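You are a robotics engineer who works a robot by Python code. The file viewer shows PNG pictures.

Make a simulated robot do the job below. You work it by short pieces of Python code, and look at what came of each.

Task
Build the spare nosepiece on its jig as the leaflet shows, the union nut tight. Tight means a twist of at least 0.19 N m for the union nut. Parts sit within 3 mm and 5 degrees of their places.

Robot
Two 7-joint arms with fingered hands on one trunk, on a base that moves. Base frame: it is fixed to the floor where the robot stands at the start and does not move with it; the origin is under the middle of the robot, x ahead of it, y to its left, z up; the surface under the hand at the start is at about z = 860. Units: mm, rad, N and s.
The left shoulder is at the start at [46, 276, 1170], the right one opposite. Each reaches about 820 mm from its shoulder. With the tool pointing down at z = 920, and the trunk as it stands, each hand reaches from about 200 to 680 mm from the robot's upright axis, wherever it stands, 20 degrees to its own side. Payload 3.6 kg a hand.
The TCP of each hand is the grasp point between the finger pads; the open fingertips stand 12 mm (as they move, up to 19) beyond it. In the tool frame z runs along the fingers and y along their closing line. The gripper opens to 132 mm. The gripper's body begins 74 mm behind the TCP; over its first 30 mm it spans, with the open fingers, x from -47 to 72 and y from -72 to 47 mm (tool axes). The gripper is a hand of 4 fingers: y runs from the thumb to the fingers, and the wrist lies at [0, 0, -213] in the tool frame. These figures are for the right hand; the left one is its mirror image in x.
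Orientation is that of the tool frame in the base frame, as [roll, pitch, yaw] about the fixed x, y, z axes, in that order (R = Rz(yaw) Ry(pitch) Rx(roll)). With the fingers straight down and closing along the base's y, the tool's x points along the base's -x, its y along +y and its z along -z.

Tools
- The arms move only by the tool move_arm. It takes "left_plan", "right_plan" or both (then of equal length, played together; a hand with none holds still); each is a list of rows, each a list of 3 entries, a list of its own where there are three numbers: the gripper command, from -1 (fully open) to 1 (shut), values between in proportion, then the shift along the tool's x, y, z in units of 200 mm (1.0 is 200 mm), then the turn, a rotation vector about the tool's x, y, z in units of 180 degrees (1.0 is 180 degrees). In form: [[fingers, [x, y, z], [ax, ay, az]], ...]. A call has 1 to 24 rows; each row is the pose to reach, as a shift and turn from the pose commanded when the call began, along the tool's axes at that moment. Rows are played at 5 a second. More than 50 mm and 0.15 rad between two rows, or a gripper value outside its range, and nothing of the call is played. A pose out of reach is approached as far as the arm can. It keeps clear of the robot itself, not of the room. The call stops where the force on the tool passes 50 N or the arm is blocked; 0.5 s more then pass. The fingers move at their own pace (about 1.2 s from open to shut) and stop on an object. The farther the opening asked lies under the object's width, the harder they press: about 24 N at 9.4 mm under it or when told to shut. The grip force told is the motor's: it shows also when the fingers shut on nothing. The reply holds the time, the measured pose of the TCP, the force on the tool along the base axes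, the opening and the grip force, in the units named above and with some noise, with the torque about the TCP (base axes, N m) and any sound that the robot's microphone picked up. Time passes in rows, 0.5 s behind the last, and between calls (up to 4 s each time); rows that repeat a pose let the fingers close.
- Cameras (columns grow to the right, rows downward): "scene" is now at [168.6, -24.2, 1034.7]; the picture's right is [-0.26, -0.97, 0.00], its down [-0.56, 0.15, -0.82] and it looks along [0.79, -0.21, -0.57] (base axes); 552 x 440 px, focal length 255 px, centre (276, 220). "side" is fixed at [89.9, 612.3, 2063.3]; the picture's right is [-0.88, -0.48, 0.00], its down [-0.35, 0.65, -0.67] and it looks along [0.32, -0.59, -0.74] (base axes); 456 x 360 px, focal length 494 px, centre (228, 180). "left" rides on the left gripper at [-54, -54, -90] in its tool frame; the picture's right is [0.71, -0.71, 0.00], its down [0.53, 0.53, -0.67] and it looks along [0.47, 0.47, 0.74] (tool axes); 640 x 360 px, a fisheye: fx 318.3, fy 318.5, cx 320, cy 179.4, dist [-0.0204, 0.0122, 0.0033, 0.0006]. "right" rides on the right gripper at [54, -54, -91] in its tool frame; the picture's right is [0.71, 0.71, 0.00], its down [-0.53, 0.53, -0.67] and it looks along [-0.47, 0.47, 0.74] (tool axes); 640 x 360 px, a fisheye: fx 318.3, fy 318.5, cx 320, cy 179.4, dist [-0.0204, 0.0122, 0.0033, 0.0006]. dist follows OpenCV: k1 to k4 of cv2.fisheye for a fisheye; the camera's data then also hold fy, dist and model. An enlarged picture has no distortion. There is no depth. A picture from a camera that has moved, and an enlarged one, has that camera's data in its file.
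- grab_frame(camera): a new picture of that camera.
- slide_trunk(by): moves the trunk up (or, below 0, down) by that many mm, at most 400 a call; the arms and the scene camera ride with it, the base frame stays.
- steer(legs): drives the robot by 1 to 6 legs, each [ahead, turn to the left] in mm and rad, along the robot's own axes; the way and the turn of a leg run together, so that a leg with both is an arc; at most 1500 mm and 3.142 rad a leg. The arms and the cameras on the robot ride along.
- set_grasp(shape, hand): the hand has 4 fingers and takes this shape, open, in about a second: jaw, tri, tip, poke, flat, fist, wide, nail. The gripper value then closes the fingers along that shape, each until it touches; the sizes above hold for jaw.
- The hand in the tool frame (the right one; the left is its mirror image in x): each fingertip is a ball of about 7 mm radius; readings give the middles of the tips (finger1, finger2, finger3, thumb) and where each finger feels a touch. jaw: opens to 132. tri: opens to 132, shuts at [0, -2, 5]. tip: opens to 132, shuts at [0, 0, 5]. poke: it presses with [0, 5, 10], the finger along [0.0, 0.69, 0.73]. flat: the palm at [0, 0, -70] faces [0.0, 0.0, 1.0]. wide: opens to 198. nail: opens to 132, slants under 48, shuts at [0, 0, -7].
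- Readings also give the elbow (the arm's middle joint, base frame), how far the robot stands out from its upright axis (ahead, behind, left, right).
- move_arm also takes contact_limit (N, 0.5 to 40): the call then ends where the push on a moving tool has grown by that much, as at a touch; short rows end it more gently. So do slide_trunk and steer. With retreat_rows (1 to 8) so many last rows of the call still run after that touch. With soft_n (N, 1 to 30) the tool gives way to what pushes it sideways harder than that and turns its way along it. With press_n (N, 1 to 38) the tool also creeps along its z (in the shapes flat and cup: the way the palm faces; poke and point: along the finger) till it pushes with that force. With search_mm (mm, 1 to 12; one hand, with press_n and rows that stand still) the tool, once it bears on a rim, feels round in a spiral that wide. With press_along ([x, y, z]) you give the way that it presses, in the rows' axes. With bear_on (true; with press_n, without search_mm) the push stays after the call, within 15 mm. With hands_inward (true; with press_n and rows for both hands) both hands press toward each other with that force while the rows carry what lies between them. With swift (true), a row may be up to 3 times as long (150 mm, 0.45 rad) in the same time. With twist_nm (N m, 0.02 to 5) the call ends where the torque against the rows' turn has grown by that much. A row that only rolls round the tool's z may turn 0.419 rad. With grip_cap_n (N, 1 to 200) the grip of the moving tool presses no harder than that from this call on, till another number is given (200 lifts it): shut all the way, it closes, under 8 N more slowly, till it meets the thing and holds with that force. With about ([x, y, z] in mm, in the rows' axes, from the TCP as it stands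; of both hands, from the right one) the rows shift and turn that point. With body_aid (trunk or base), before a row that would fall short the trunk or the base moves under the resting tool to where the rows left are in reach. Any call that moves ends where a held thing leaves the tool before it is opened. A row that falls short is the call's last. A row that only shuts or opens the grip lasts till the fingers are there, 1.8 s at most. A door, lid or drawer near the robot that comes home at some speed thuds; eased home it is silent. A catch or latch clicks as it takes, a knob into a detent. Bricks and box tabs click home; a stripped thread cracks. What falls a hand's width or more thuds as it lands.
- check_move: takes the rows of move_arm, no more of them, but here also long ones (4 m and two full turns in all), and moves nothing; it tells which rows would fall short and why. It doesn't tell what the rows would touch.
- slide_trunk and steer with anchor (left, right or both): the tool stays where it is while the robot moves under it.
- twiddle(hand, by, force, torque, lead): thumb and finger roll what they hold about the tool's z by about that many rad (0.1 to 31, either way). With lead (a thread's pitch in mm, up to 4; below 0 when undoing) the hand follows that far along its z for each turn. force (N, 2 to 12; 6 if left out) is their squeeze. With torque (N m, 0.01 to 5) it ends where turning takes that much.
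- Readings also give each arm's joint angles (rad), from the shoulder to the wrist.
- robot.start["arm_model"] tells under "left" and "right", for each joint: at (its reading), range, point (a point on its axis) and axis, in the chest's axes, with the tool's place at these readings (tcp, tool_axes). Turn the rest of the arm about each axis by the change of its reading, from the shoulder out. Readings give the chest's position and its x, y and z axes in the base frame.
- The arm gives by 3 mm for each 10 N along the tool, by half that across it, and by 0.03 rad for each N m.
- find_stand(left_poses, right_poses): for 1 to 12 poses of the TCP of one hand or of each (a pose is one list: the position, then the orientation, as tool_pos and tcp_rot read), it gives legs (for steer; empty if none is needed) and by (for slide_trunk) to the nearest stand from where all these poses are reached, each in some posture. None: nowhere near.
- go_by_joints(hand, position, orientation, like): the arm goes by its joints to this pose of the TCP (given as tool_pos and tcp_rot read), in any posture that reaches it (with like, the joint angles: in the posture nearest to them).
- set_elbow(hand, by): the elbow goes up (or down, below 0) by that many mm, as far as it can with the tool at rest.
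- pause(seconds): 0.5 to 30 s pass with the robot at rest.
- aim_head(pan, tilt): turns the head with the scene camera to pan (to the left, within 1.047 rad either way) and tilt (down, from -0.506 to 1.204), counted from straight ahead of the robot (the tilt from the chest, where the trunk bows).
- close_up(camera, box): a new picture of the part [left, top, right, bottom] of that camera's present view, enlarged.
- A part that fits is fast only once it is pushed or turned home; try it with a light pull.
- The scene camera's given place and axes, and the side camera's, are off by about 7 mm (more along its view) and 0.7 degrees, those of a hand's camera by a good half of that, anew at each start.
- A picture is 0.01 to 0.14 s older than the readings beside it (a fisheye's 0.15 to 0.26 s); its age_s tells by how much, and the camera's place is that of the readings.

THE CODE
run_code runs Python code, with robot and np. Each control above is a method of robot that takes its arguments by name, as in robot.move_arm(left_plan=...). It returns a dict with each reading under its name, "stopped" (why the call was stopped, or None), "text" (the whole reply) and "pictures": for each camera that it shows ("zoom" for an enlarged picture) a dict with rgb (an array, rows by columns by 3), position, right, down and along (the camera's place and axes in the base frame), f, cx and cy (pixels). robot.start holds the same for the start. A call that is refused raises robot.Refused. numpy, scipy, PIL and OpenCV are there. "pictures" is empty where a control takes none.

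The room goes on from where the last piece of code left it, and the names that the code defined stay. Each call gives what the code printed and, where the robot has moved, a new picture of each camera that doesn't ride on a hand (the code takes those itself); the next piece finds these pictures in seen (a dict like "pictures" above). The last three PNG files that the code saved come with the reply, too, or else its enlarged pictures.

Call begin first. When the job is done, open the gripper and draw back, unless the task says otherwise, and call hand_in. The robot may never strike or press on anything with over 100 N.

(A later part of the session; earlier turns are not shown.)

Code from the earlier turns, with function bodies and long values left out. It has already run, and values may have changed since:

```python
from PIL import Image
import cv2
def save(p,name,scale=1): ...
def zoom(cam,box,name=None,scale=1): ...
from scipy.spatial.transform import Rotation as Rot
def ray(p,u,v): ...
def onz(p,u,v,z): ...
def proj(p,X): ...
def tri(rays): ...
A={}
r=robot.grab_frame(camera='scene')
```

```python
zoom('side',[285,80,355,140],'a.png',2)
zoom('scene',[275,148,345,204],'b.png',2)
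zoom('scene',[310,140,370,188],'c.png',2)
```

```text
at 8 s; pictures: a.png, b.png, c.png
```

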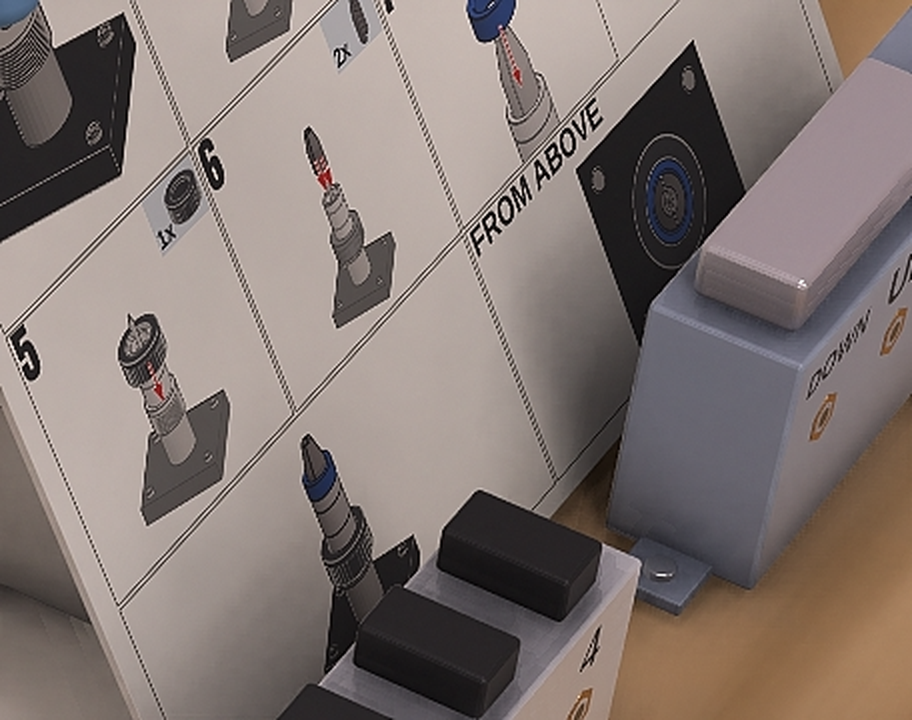

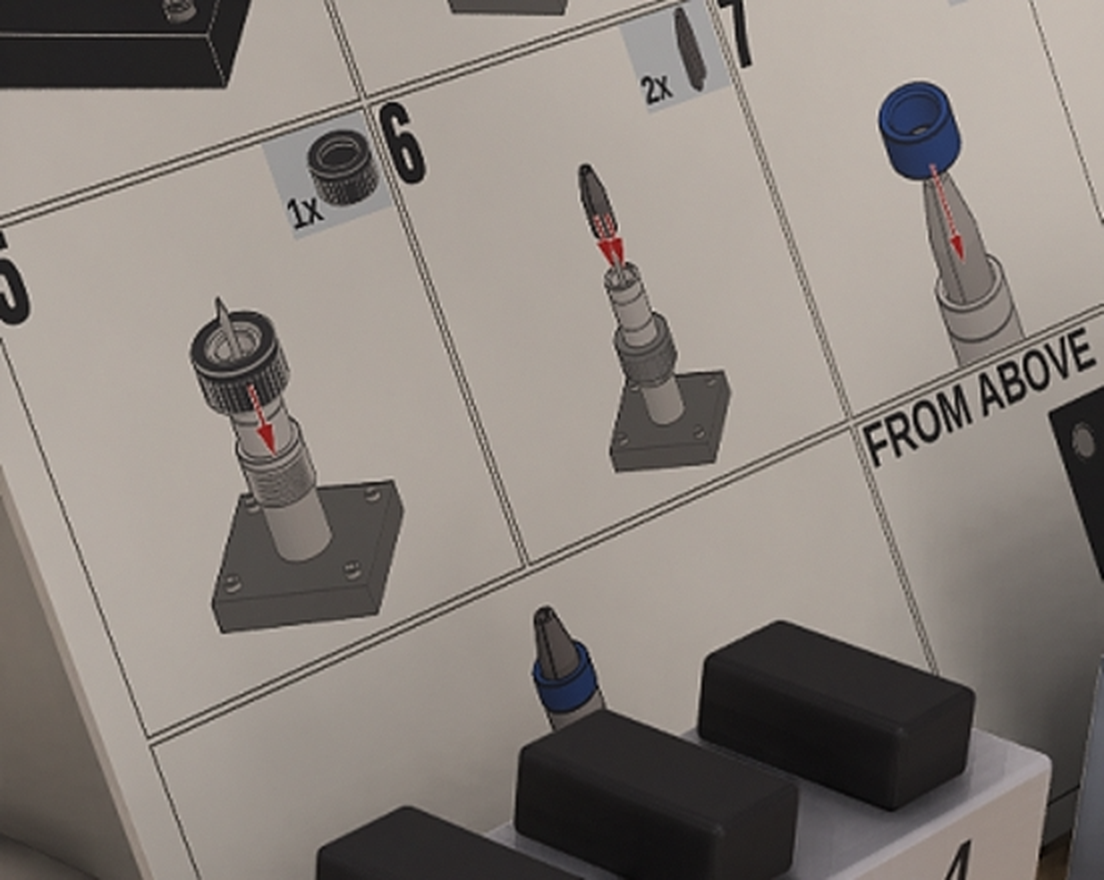

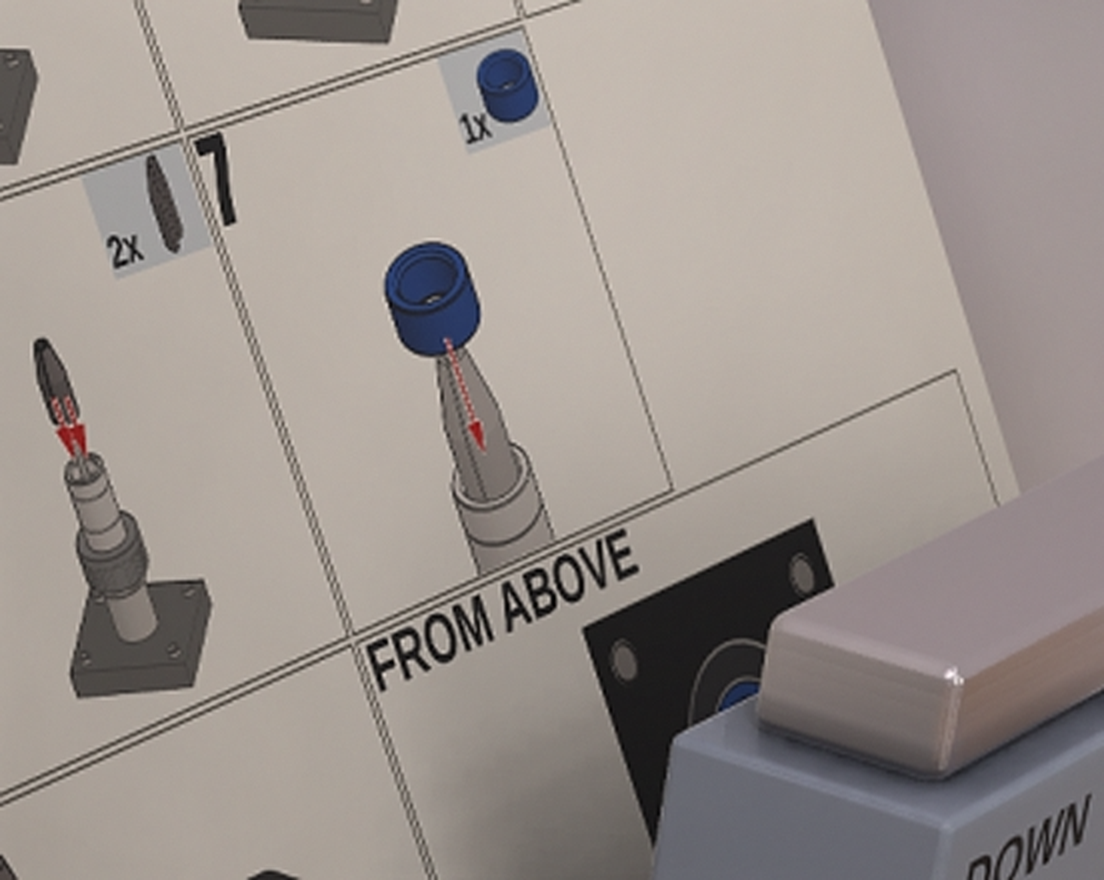

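```python
p1=zoom('side',[285,80,355,140]); p2=zoom('scene',[310,140,370,188])
print('leaflet screw',tri([ray(p1,598/2,180/2),ray(p2,623/2,661/2)]))
print('leaflet screw2',tri([ray(p1,688/2,79/2),ray(p2,802/2,573/2)]))
sc=robot.grab_frame(camera='scene')['pictures']['scene']; sd=robot.grab_frame(camera='side')['pictures']['side']
print('nose leaflet top right',tri([ray(sc,346,102.5),ray(sd,330.5,20)]))
print('pallet leaflet top right',tri([ray(sc,220,122),ray(sd,247,89)]))
print('pallet leaflet bottom left',tri([ray(sc,62,351),ray(sd,205,251)]))
print('pallet leaflet bottom right',tri([ray(sc,266,239),ray(sd,282,167)]))
r=robot.aim_head(pan=0.0,tilt=0.85)
r=robot.grab_frame(camera='scene'); S1=r['pictures']['scene']; save(S1,'a.png',2)
print({k:v for k,v in S1.items() if k!='rgb'})
```

```text
leaflet screw (array([ 452.73, -845.7 ,  925.67]), [4.234679382330813, 4.234679382330628])
leaflet screw2 (array([ 446.01, -907.95,  925.36]), [3.9431990479400825, 3.9431990479402437])
nose leaflet top right (array([ 546.11, -992.94, 1129.01]), [3.984656541824606, 3.9846565418245254])
pallet leaflet top right (array([ 624.8 , -487.19, 1128.99]), [3.6362456926569524, 3.6362456926569133])
pallet leaflet bottom left (array([526.5 , -55.09, 879.91]), [4.915450814200836, 4.915450814200841])
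pallet leaflet bottom right (array([ 476.58, -469.77,  872.28]), [4.382107803235851, 4.382107803235785])
{'position': array([ 159.8,   -0.1, 1214.4]), 'right': array([-0., -1.,  0.]), 'down': array([-0.75,  0.  , -0.66]), 'along': array([ 0.66, -0.  , -0.75]), 'f': 254.8, 'cx': 276.0, 'cy': 220.0, 'age_s': 0.036}
at 9 s; pictures: scene, side, a.png
```

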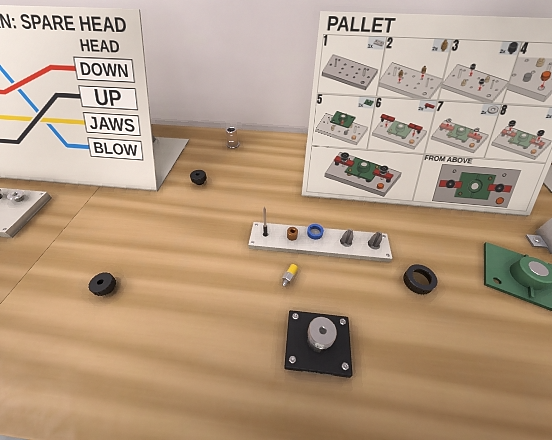

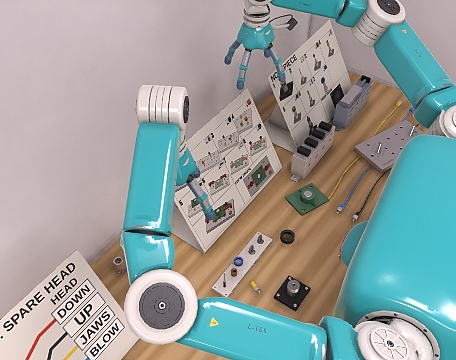

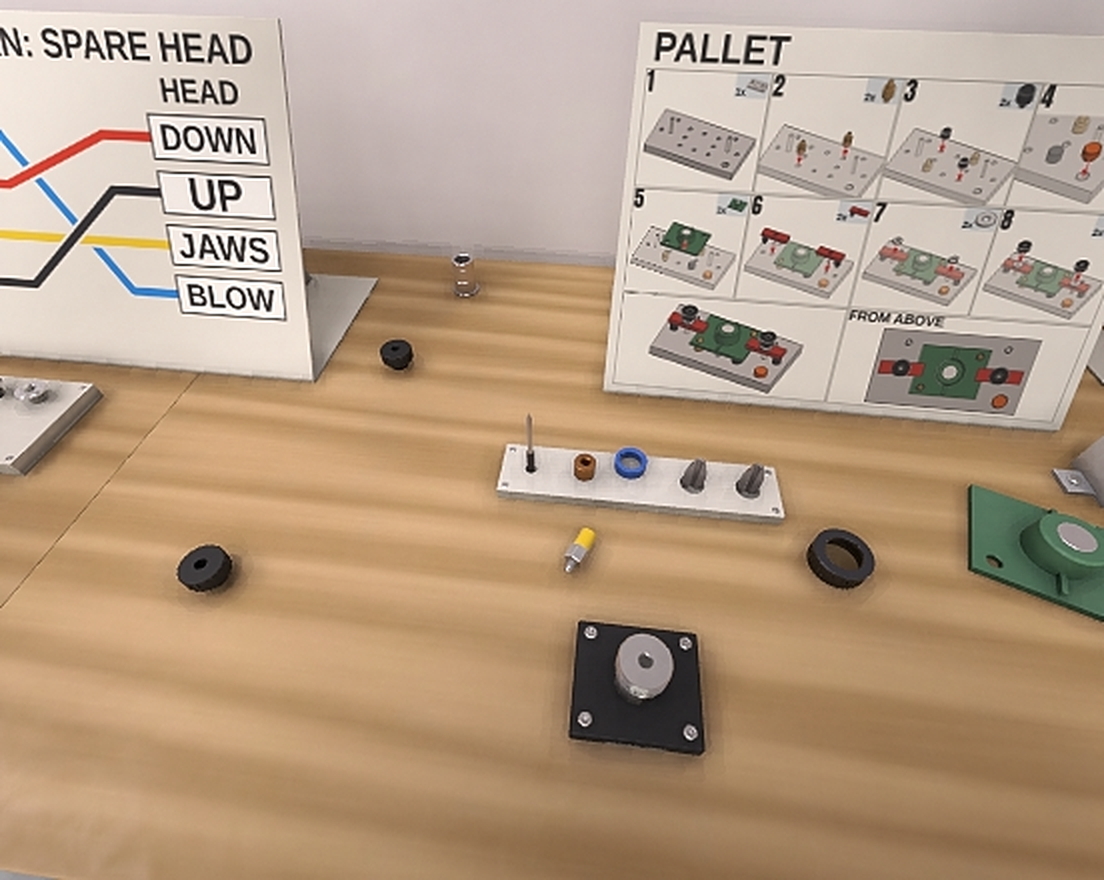

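```python
B={}
B['bit']=zoom('scene',[240,192,332,265]);B['jaws']=zoom('scene',[320,205,412,278]);B['jig']=zoom('scene',[272,305,364,378]);B['nut']=zoom('scene',[375,242,467,315]);B['sleeve']=zoom('scene',[187,102,279,175])
last=robot.pause(seconds=0.5)
def RD(yaw=0.0):  # tool down; yaw about base z, 0 => tool y along base y
    return Rot.from_euler('z',yaw).as_matrix()@np.diag([-1.,1.,-1.])
def pose(h,r=None):
    r=r or last
    return np.array(r[h+'_tool_pos'],float),Rot.from_euler('xyz',r[h+'_tcp_rot']).as_matrix()
G={'left':-1.0,'right':-1.0}
def mkrows(p0,R0,p1,R1,g,step=40,rstep=0.12,minrows=1):
    dp=R0.T@(np.asarray(p1,float)-p0); rv=Rot.from_matrix(R0.T@R1).as_rotvec()
    n=int(max(minrows,np.ceil(np.linalg.norm(dp)/step),np.ceil(np.linalg.norm(rv)/rstep)))
    return [[float(g),list(map(float,dp*(i+1)/n/200)),list(map(float,rv*(i+1)/n/np.pi))] for i in range(n)]
def brief(h,r=None):
    r=r or last
    p,R=pose(h,r); yaw=np.arctan2(-R[0,1],R[1,1])
    ex=[l for l in r['text'].split('\n') if not any(l.startswith(k) for k in ['time','left_tool','left_tcp','left_contact','left_torque','left_grip','left_grasp','left_shape','left_fingertips','left_joint','left_elbow','right_tool','right_tcp','right_contact','right_torque','right_grip','right_grasp','right_shape','right_fingertips','right_joint','right_elbow','trunk travel','robot x','stands out','chest','head pan'])]
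    print(f"t={r['time']} {h} p={p} z-axis={np.round(R[:,2]*1000).astype(int)} yaw={np.degrees(yaw):.1f} F={r[h+'_contact_force']} T={r[h+'_torque']} w={r[h+'_grip_width']} gf={r[h+'_grasp_force']} stop={r['stopped']}",*ex)
def check(h,p1,R1):
    p0,R0=pose(h)
    rows=mkrows(p0,R0,p1,R1,G[h],step=100,rstep=0.3)
    return robot.check_move(**{h+'_plan':rows})['text']
def lookat_R(h,cam_pos,target,up=(0,0,1)):
    sx=1 if h=='right' else -1
    al=np.array([-0.47*sx,0.47,0.745]);al/=np.linalg.norm(al)
    ri=np.array([0.7071,0.7071*sx,0]);dn=np.cross(al,ri)
    C=np.stack([ri,dn,al],1)
    a=np.array(target,float)-cam_pos;a/=np.linalg.norm(a)
    r_=np.cross(a,up);r_/=np.linalg.norm(r_);d=np.cross(a,r_)
    R=np.stack([r_,d,a],1)@C.T
    return np.array(cam_pos,float)-R@np.array([54*sx,-54,-91]),R
p,R=lookat_R('right',np.array([330,-800,1270.]),[440,-860,900],up=(-1,0,0))
print(p,R)
for yaw in [-0.8,-1.3]:
    print(check('right',[330,-760,1230],RD(yaw)))
```

```text
[ 359.98 -818.4  1156.53] [[-0.64  0.64 -0.43]
 [ 0.75  0.65 -0.14]
 [ 0.19 -0.41 -0.89]]
every row is in reach
right fingertips at the last pose, as now bent (base frame): [[278.0, -709.0, 1227.0], [380.0, -710.0, 1227.0], [379.0, -812.0, 1227.0], [276.0, -811.0, 1227.0]]
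every row is in reach
right fingertips at the last pose, as now bent (base frame): [[309.0, -691.0, 1227.0], [398.0, -741.0, 1227.0], [348.0, -830.0, 1227.0], [258.0, -780.0, 1227.0]]
at 10 s; pictures: scene, side, 044_zoom.png, 045_zoom.png, 046_zoom.png
```

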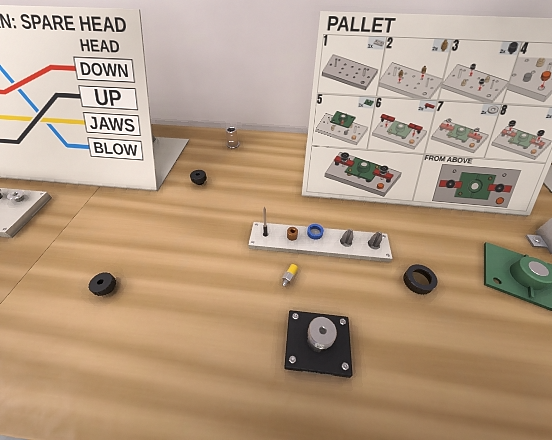

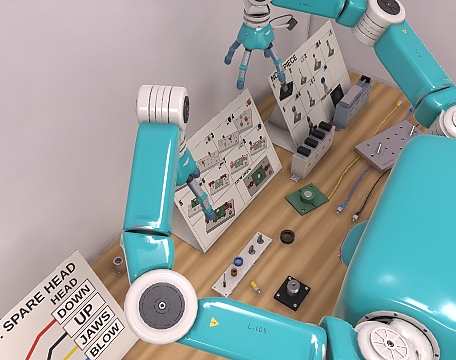

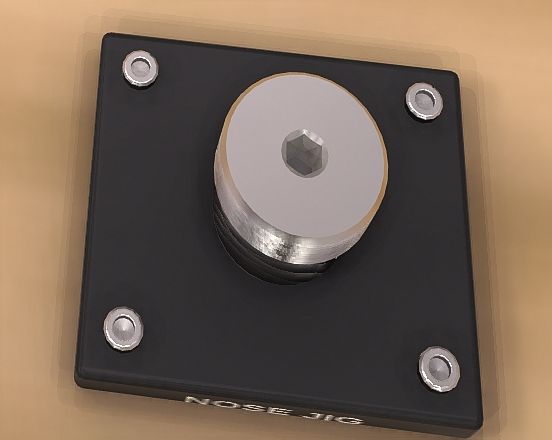

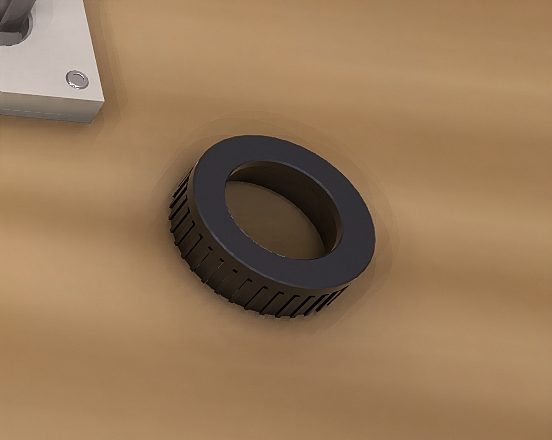

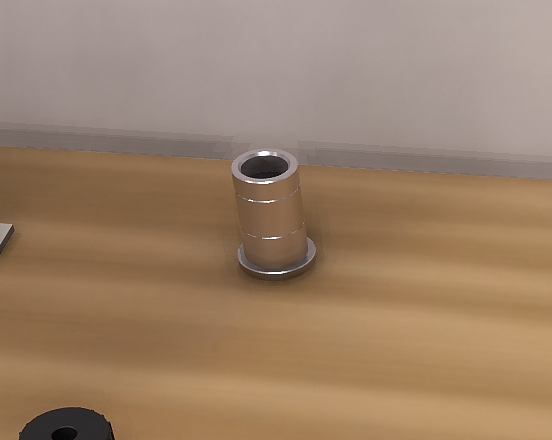

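```python
def goto(h,p1,R1=None,g=None,step=40,rstep=0.12,hold=0,quiet=False,**kw):
    global last
    if g is not None: G[h]=g
    while True:
        p0,R0=pose(h)
        if R1 is None: R1=R0
        rows=mkrows(p0,R0,p1,R1,G[h],step,rstep)
        more=len(rows)+hold>24
        rows=rows[:20] if more else rows+[rows[-1]]*hold
        last=getattr(robot,'move_arm')(**{h+'_plan':rows},**kw)
        if last['stopped'] or not more: break
    if not quiet: brief(h)
    return last
goto('right',[330,-500,1300],RD(-0.7))
goto('right',[320,-760,1200],RD(-1.45))
R0=robot.grab_frame(camera='right')['pictures']['right']; save(R0,'a.png',1.5)
print(proj(R0,[[440,-880,895],[440,-720,895]]))
```

```text
t=11.6 right p=[ 327.5 -502.6 1299.3] z-axis=[    6    -2 -1000] yaw=-40.1 F=[0.2, -1.3, -0.7] T=[0.0, -0.03, 0.01] w=132.1 gf=0.1 stop=None right joints allow a turn about the tool's z of: [0.349, -5.585]
t=14.1 right p=[ 322.9 -757.7 1203.1] z-axis=[   -8     3 -1000] yaw=-82.8 F=[-0.3, -0.5, 0.5] T=[-0.01, 0.02, 0.03] w=132.1 gf=0.1 stop=None right joints allow a turn about the tool's z of: [0.524, -5.411]
[[304.35 123.63]
 [397.35  63.04]]
at 14 s; pictures: scene, side, a.png
```

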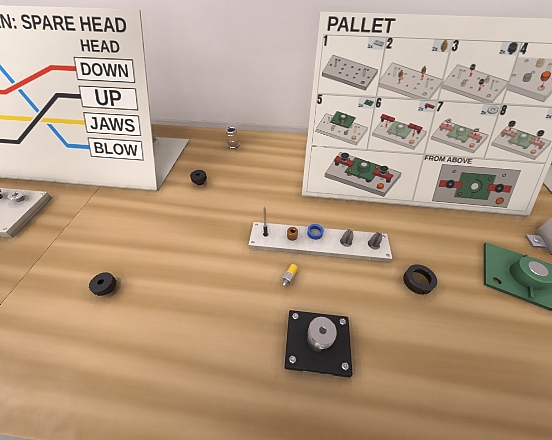

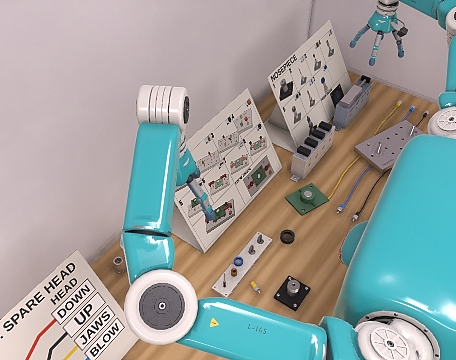

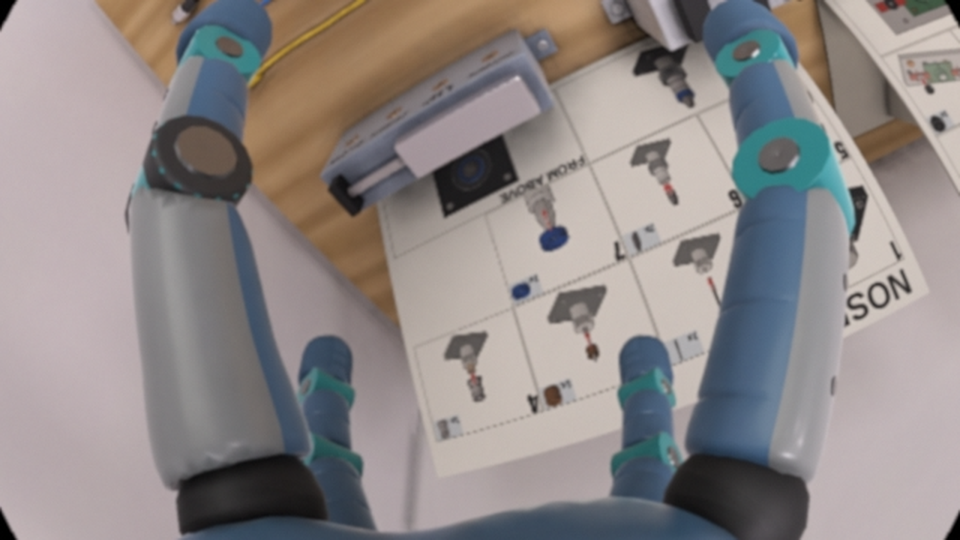

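```python
def zrot(cam,box,name,ang,scale=1.5):
    p=zoom(cam,box); im=Image.fromarray(p['rgb']); im=im.resize((int(im.width*scale),int(im.height*scale)),Image.LANCZOS).rotate(ang,Image.BICUBIC,expand=False); im.save(name); print(p['rgb'].shape,p['f']); return p
zrot('right',[283,85,343,145],'a.png',160,2.2)
zrot('right',[415,20,475,80],'b.png',160,2.2)
zrot('right',[335,85,460,175],'c.png',160,2)
```

```text
(640, 640, 3) 2387.5
(640, 640, 3) 2344.5
(640, 640, 3) 1448.4
at 14 s; pictures: a.png, b.png, c.png
```

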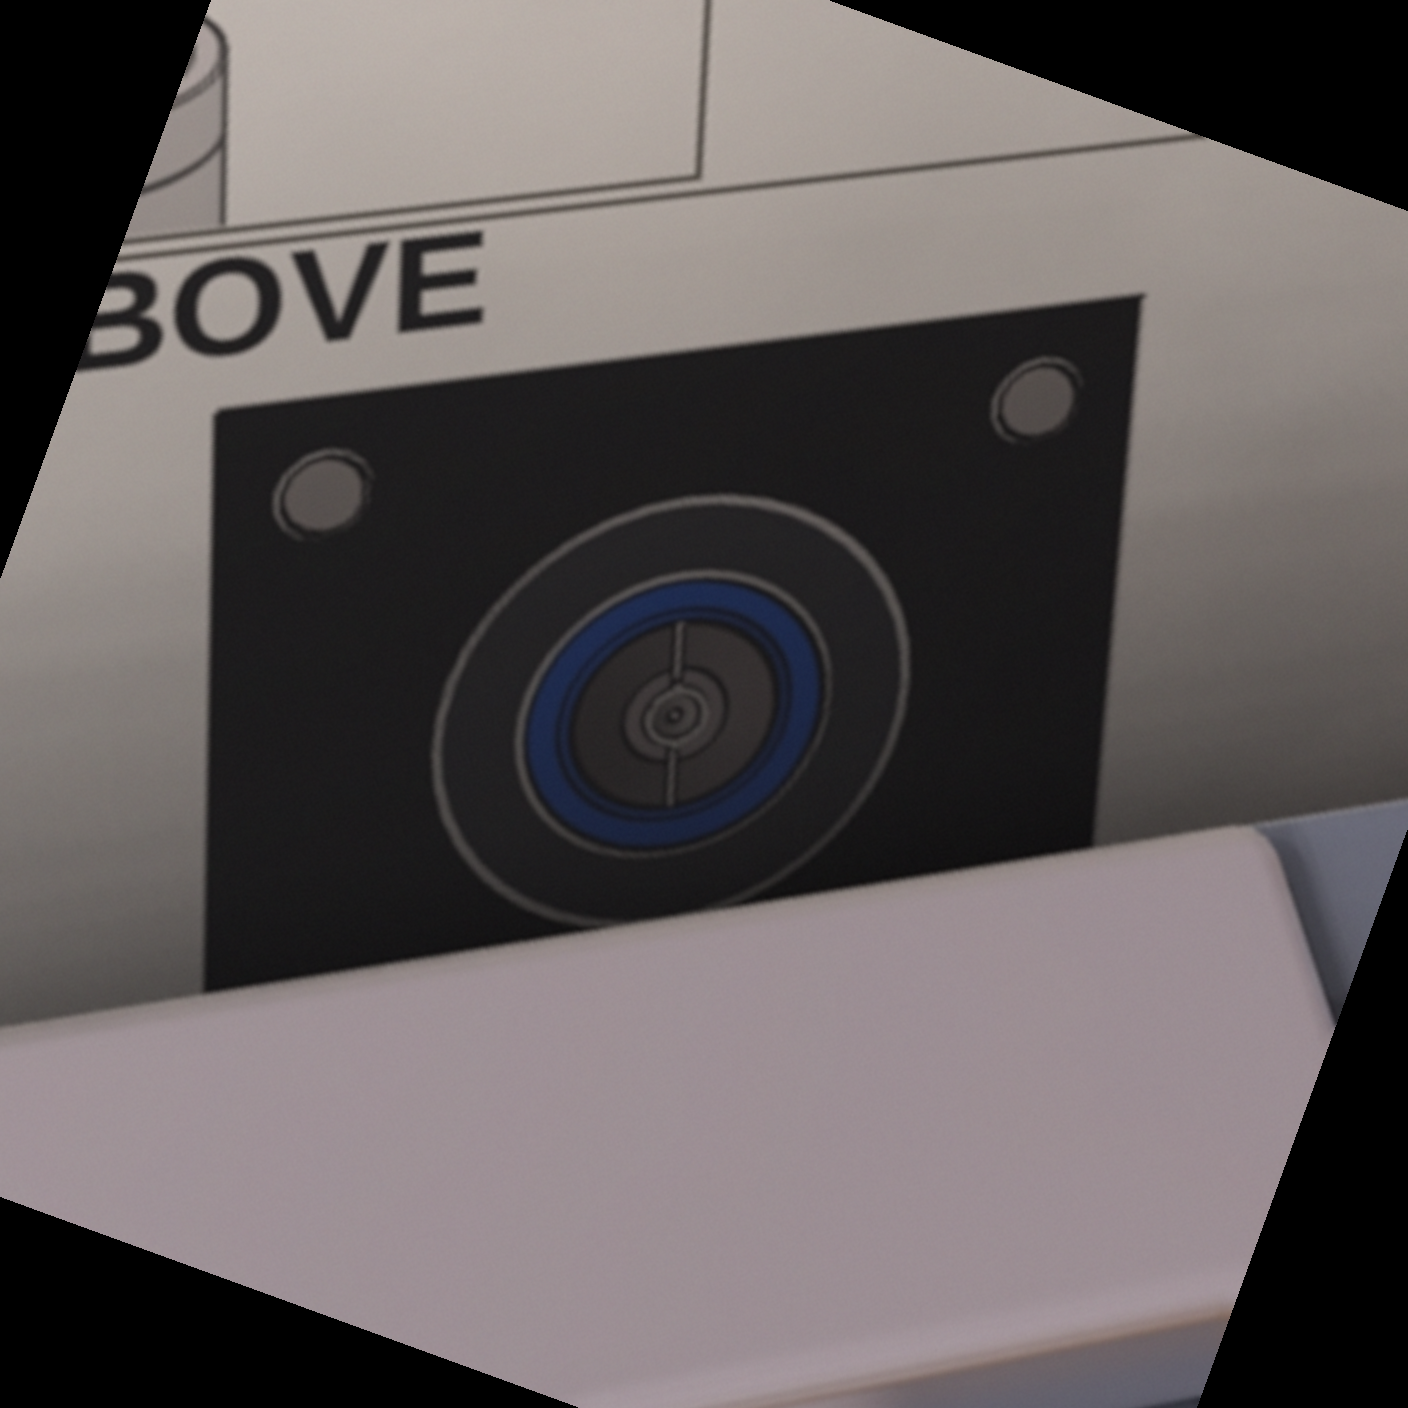

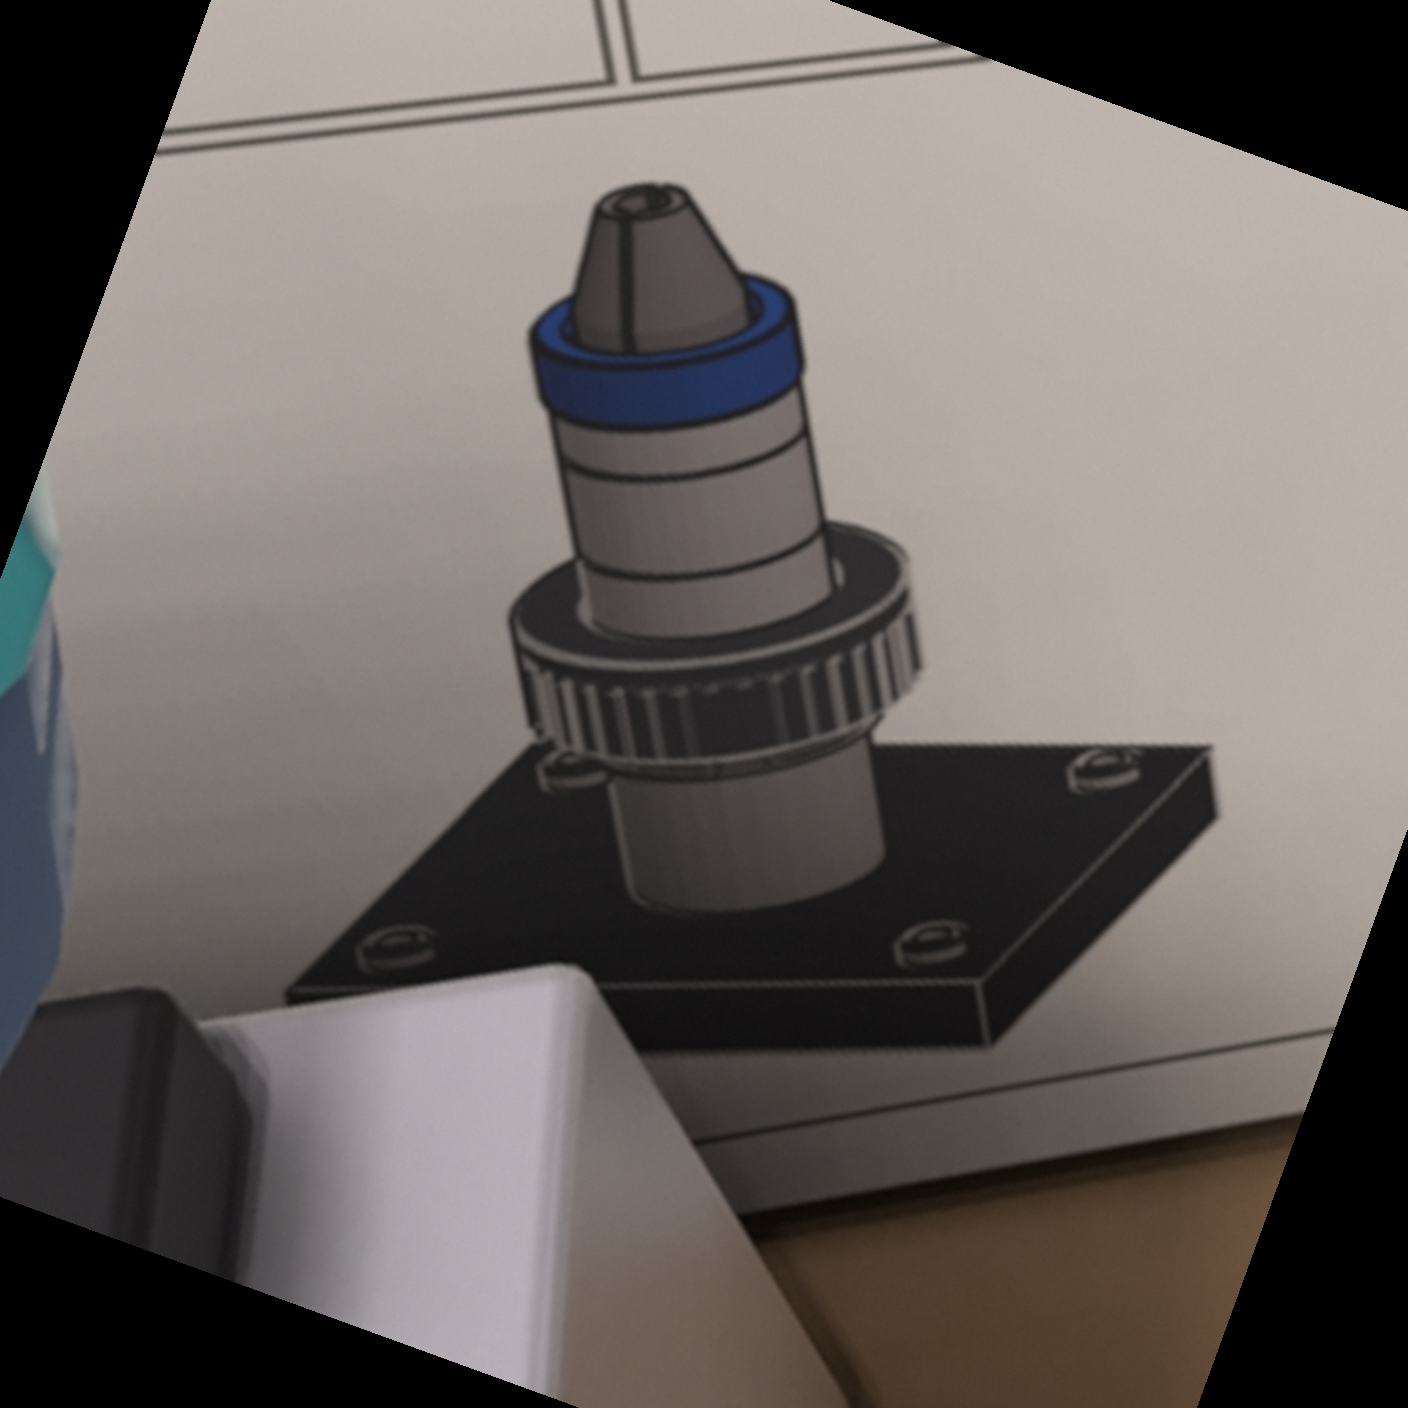

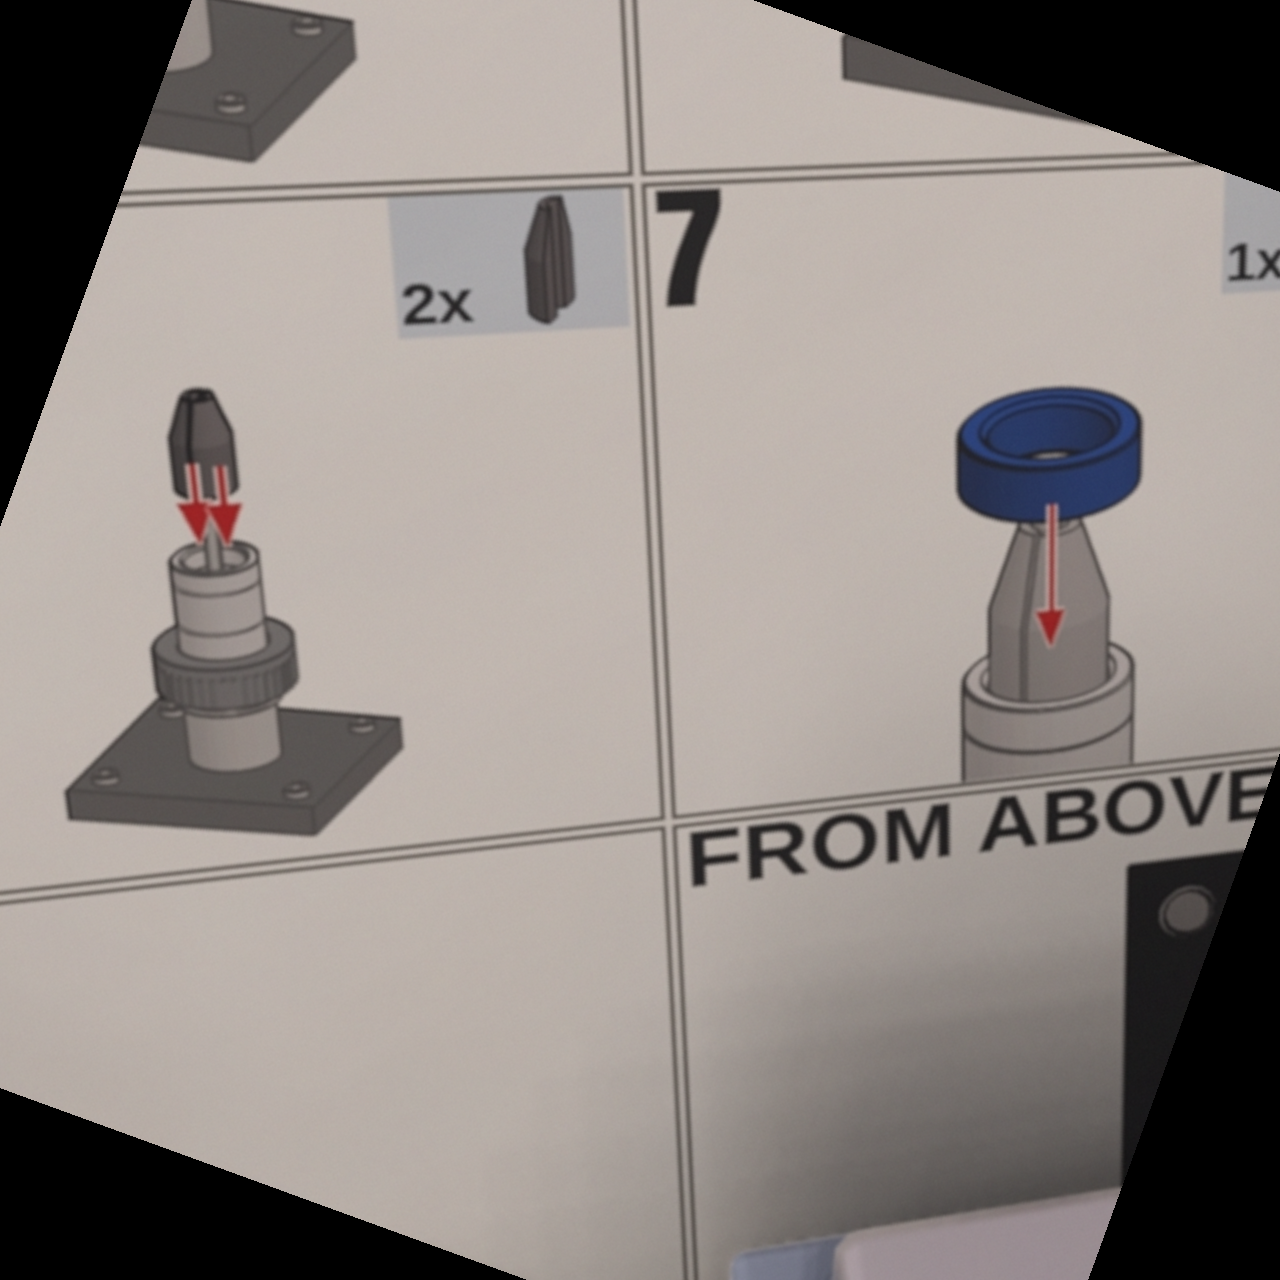

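```python
for i in range(3):
    last=robot.pause(seconds=0.5); brief('right')
goto('right',[330,-520,1280],RD(-1.45))
for i in range(3):
    last=robot.pause(seconds=0.5); brief('right')
print(last['right_joint angles'])
save(B['bit'],'a.png',2);save(B['jaws'],'b.png',2)
```

```text
t=14.6 right p=[ 323.  -757.9 1203.2] z-axis=[   -8     3 -1000] yaw=-82.8 F=[0.2, 0.9, 0.4] T=[-0.04, -0.03, 0.03] w=132.1 gf=0.0 stop=None left_mean force: [0.18, 0.09, 0.0] right_mean force: [0.1, -0.02, -0.11]
t=15.1 right p=[ 322.9 -757.9 1203.2] z-axis=[   -8     3 -1000] yaw=-82.8 F=[-0.2, -0.9, 0.0] T=[0.01, -0.05, -0.01] w=132.1 gf=0.1 stop=None left_mean force: [-0.12, 0.09, 0.14] right_mean force: [0.26, 0.31, 0.28]
t=15.6 right p=[ 322.9 -758.  1203.2] z-axis=[   -8     3 -1000] yaw=-82.8 F=[-1.2, 0.2, -0.2] T=[-0.02, 0.0, 0.05] w=132.1 gf=0.1 stop=None left_mean force: [0.25, 0.03, -0.16] right_mean force: [-0.52, 0.19, 0.41]
t=19.8 right p=[ 329.4 -519.7 1280.1] z-axis=[    6    -1 -1000] yaw=-83.6 F=[-0.3, -0.1, 0.0] T=[0.01, 0.01, -0.01] w=132.1 gf=0.0 stop=None right joints allow a turn about the tool's z of: [0.0, -6.283]
t=20.3 right p=[ 329.5 -519.9 1280.1] z-axis=[    6    -1 -1000] yaw=-83.6 F=[0.3, -0.9, 0.1] T=[0.01, -0.01, -0.02] w=132.1 gf=0.1 stop=None left_mean force: [-0.08, -0.19, -0.34] right_mean force: [0.12, 0.09, -0.08]
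t=20.8 right p=[ 329.5 -519.9 1280. ] z-axis=[    6    -1 -1000] yaw=-83.6 F=[0.6, 0.1, 0.2] T=[-0.01, 0.02, -0.01] w=132.1 gf=0.0 stop=None left_mean force: [-0.02, 0.16, -0.01] right_mean force: [-0.03, 0.55, 0.0]
t=21.3 right p=[ 329.5 -520.  1280. ] z-axis=[    6    -1 -1000] yaw=-83.6 F=[0.8, 0.2, -0.2] T=[0.02, -0.01, 0.02] w=132.1 gf=0.0 stop=None left_mean force: [-0.04, 0.11, -0.09] right_mean force: [-0.08, -0.27, -0.01]
[-0.005, 2.41, -0.248, 1.827, -0.764, 1.204, 3.019]
at 21 s; pictures: scene, side, a.png, b.png
```

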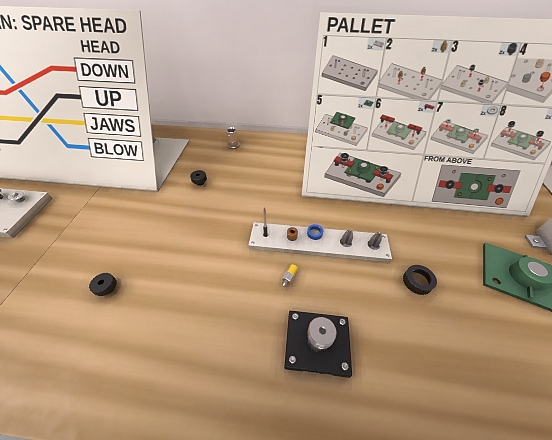

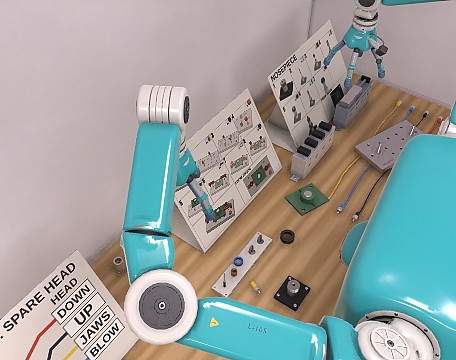

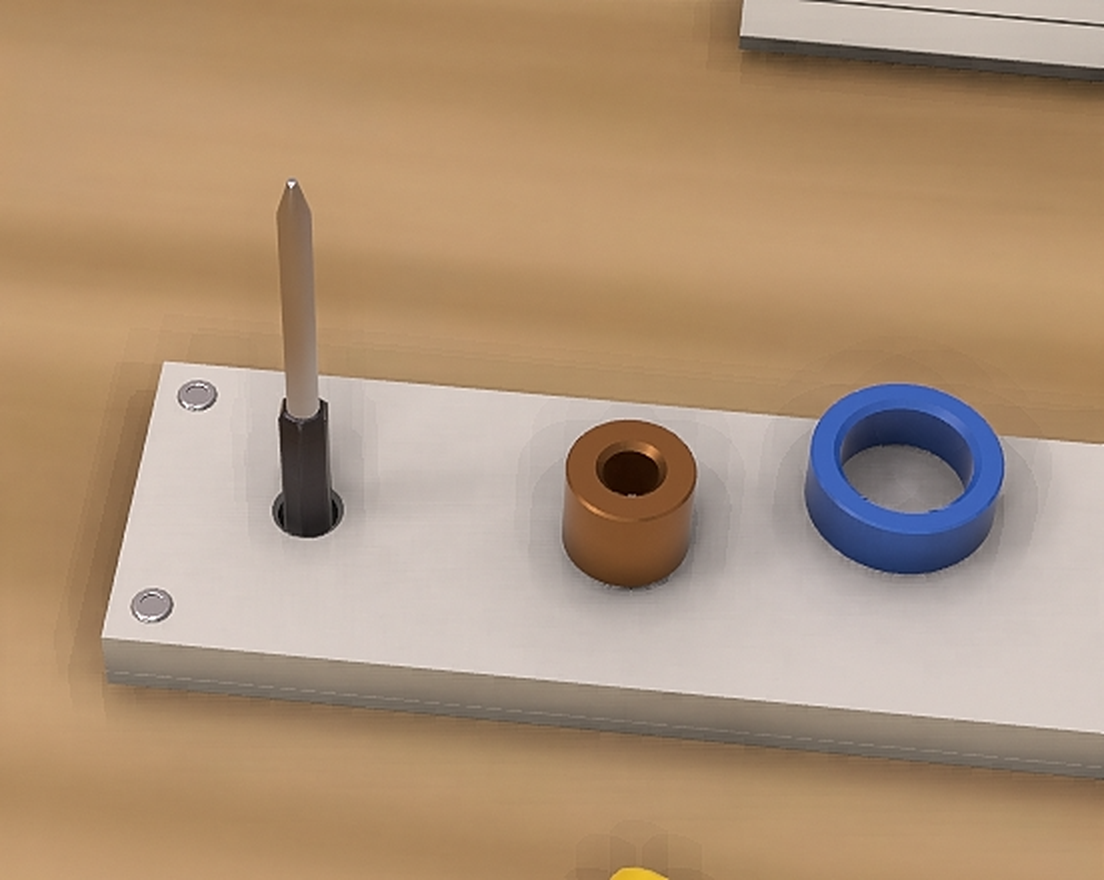

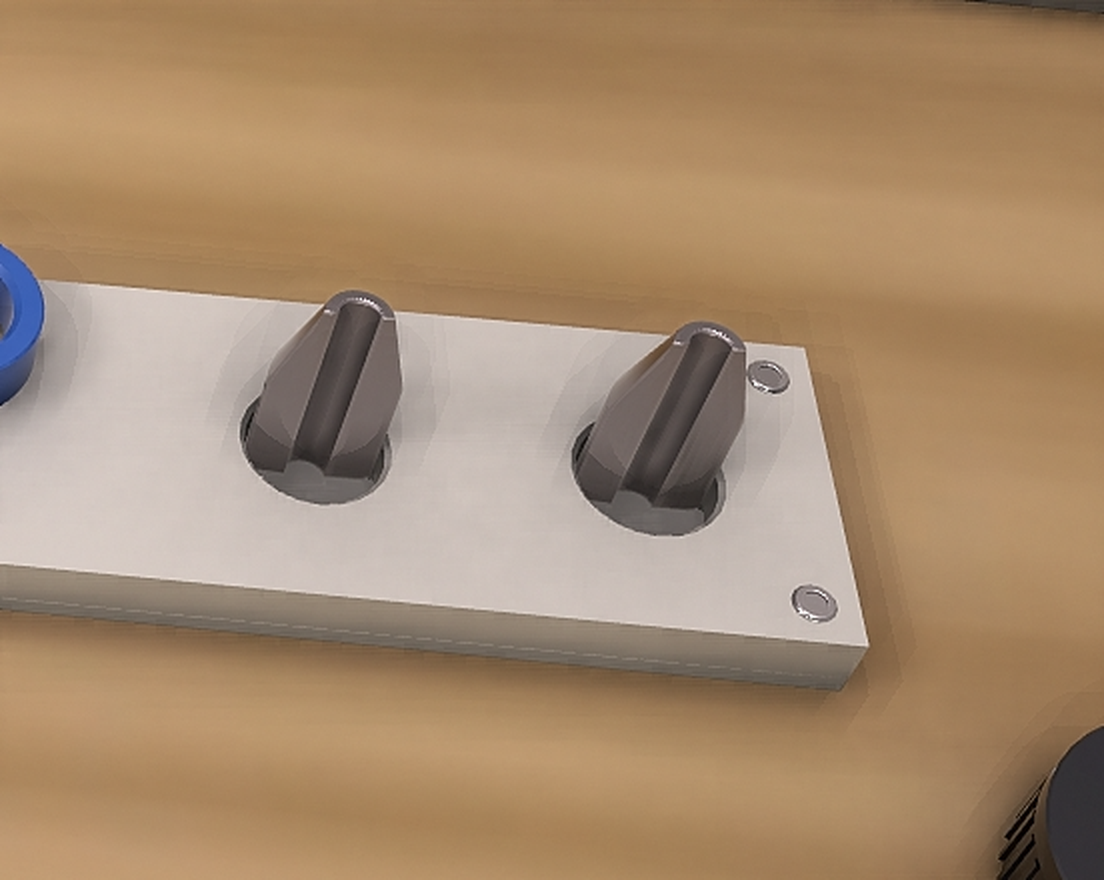

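```python
def T2(k,a,b): 
    X,e=tri([ray(A[k],a[0]/2,a[1]/2),ray(B[k],b[0]/2,b[1]/2)]); return X,round(e[0],2)
print('bit tip',T2('bit',(203,78),(292,181)))
print('bit hex top',T2('bit',(217,456),(303,411)))
print('bit hole',T2('bit',(222,623),(308,511)))
print('bush',T2('bit',(611,527),(631,468)))
print('ring',T2('bit',(938,545),(907,458)))
print('screw BL',T2('bit',(97,527),(197,394)));print('screw FL',T2('bit',(30,699),(152,604)))
print('corner BL',T2('bit',(61,503),(164,362)))
print('screw FR',T2('jaws',(1039,710),(814,602)));print('corner BR',T2('jaws',(912,446),(805,347)))
print('jaw1 top L',T2('jaws',(252,280),(324,311)),'R',T2('jaws',(361,287),(394,318)))
print('jaw2 top L',T2('jaws',(779,309),(675,343)),'R',T2('jaws',(891,317),(746,350)))
print('jig',T2('jig',(565,314),(609,306)))
print('jig screw BL',T2('jig',(17,248),(281,135)))
print('nut',T2('nut',(650,402),(564,420)))
print('sleeve',T2('sleeve',(538,312),(529,330)))
AM=robot.start['arm_model']
def fk(h,q,r=None,allpts=False):
    r=r or last
    m=AM[h];R=np.eye(3);t=np.zeros(3);pts=[]
    for i in range(7):
        a=np.array(m['axis'][i]);p=np.array(m['point'][i]);pts.append(R@p+t)
        Ri=Rot.from_rotvec(a/np.linalg.norm(a)*(q[i]-m['at'][i])).as_matrix()
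        t=t+R@(p-Ri@p);R=R@Ri
    C=np.array(r['chest axes']).T;c=np.array(r['chest position'])
    P=C@(R@np.array(m['tcp'])+t)+c;Rt=C@R@np.array(m['tool_axes']).T
    if allpts: return P,Rt,np.array([C@p+c for p in pts])
    return P,Rt
print(fk('right',last['right_joint angles'],allpts=True))
```

```text
bit tip (array([428.52,  17.27, 938.32]), 0.0)
bit hex top (array([428.42,  17.28, 893.37]), 0.03)
bit hole (array([429.3 ,  17.4 , 870.07]), 0.04)
bush (array([423.62, -27.77, 886.84]), 0.09)
ring (array([430.65, -67.25, 880.27]), 0.15)
screw BL (array([450.55,  34.23, 870.83]), 0.02)
screw FL (array([412.65,  38.63, 870.42]), 0.02)
corner BL (array([456.97,  39.46, 870.61]), 0.01)
screw FR (array([ 386.58, -179.72,  870.67]), 0.4)
corner BR (array([ 430.15, -191.17,  870.32]), 0.33)
jaw1 top L (array([ 414.63, -113.61,  898.02]), 0.19) R (array([ 413.22, -122.76,  898.17]), 0.37)
jaw2 top L (array([ 408.91, -158.6 ,  898.36]), 0.16) R (array([ 407.61, -167.73,  898.37]), 0.33)
jig (array([258.36, -54.69, 907.98]), 0.37)
jig screw BL (array([288.8 , -26.4 , 871.63]), 0.07)
nut (array([ 344.41, -216.33,  876.06]), 0.64)
sleeve (array([717.79, 105.59, 903.48]), 0.14)
(array([ 327.68, -519.39, 1282.34]), array([[-0.11,  0.99,  0.01],
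       [ 0.99,  0.11, -0.  ],
       [-0.  ,  0.01, -1.  ]]), array([[  20.32, -214.5 , 1349.67],
       [  20.27, -282.49, 1349.65],
       [  20.53, -344.98, 1419.27],
       [  49.42, -496.3 , 1576.89],
       [ 142.83, -517.33, 1564.13],
       [ 326.23, -519.05, 1495.23],
       [ 326.59, -519.12, 1440.2 ]]))
at 21 s; pictures: none, as the robot has not moved
```

```python
def pl(p,R): return [float(x) for x in p]+[float(x) for x in Rot.from_matrix(R).as_euler('xyz')]
print(robot.find_stand(left_poses=[pl([718,106,885],RD(0)),pl([718,106,950],RD(0))])['text'])
print(robot.find_stand(right_poses=[pl([258,-55,915],RD(1.5)),pl([258,-55,1060],RD(1.5)),pl([430,17,900],RD(1.5)),pl([344,-216,870],RD(1.5))])['text'])
print(check('left',[718,106,885],RD(0)))
print(onz(S1,0,436,860),onz(S1,40,439,860), onz(S1,232,128,860),onz(S1,157,190,860),onz(S1,188,139,860),onz(S1,302,196,860), onz(S1,198,175,875),onz(S1,102,283,875))
r=robot.aim_head(pan=0.0,tilt=1.2)
r=robot.grab_frame(camera='scene'); S2=r['pictures']['scene']
r=robot.grab_frame(camera='left'); save(r['pictures']['left'],'b.png',1.5); L0=r['pictures']['left']
```

```text
legs: [[0.0, -1.047]]
by: -200.0
legs: [[0.0, -1.571], [-75.0, 0.0], [0.0, 1.571]]
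by: -100.0
left hand would fall short: row 4, 5, 6 (row 4: the arm is stretched; short by 24.0 mm and 0.0 rad; no clear posture reaches the last pose from here; it does with the base 200.0 mm ahead and 0.0 to the left and the trunk moved by -150.0; with body_aid the robot looks for a place from which the rows are in reach)
left fingertips at the last pose, as now bent (base frame): [[792.0, 107.0, 882.0], [718.0, 180.0, 882.0], [646.0, 107.0, 881.0], [719.0, 34.0, 882.0]]
[166.23 292.78 860.  ] [163.78 248.86 860.  ] [802.94 118.57 860.  ] [553.64 245.22 860.  ] [748.   225.33 860.  ] [535.4  -52.91 860.  ] [583.62 163.16 875.  ] [335.94 253.17 875.  ]
at 23 s; pictures: scene, side, b.png
```

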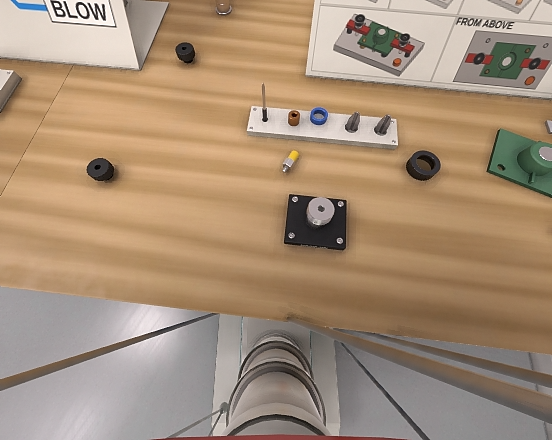

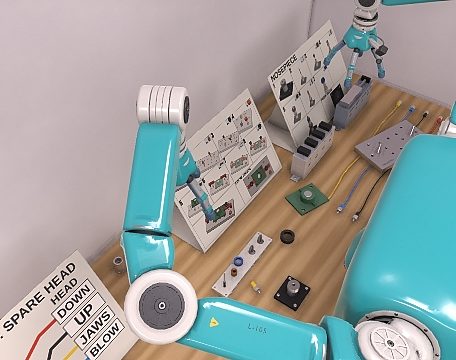

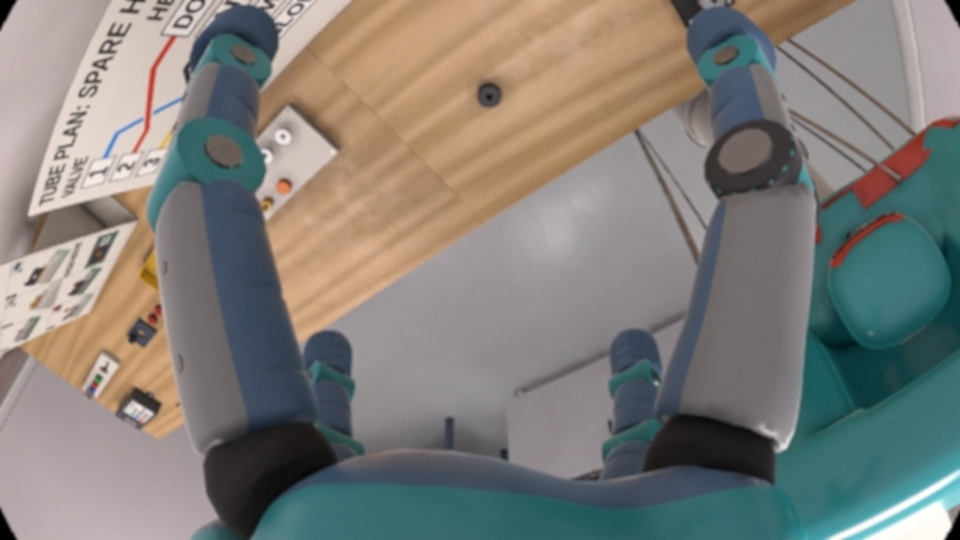

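```python
goto('right',[330,-520,1200],RD(1.5))
print(last['right_joint angles'],last['right_elbow'])
R1=robot.grab_frame(camera='right')['pictures']['right']; save(np.rot90(R1['rgb'],2).copy(),'a.png',2)
print(onz(S2,0,286,860),onz(S2,280,318,860),onz(S2,552,352,860))
```

```text
t=29.0 right p=[ 328.2 -521.1 1200. ] z-axis=[    2    -3 -1000] yaw=86.1 F=[-0.4, 0.3, -0.7] T=[-0.02, 0.02, 0.04] w=132.1 gf=0.1 stop=None right joints allow a turn about the tool's z of: [2.967, -3.316]
[0.168, 1.96, -0.26, 1.925, -1.237, 1.36, 0.354] [49.3, -572.6, 1463.7]
[174.38 348.96 860.  ] [136.32  -4.94 860.  ] [  99.3  -319.85  860.  ]
at 29 s; pictures: scene, side, a.png
```

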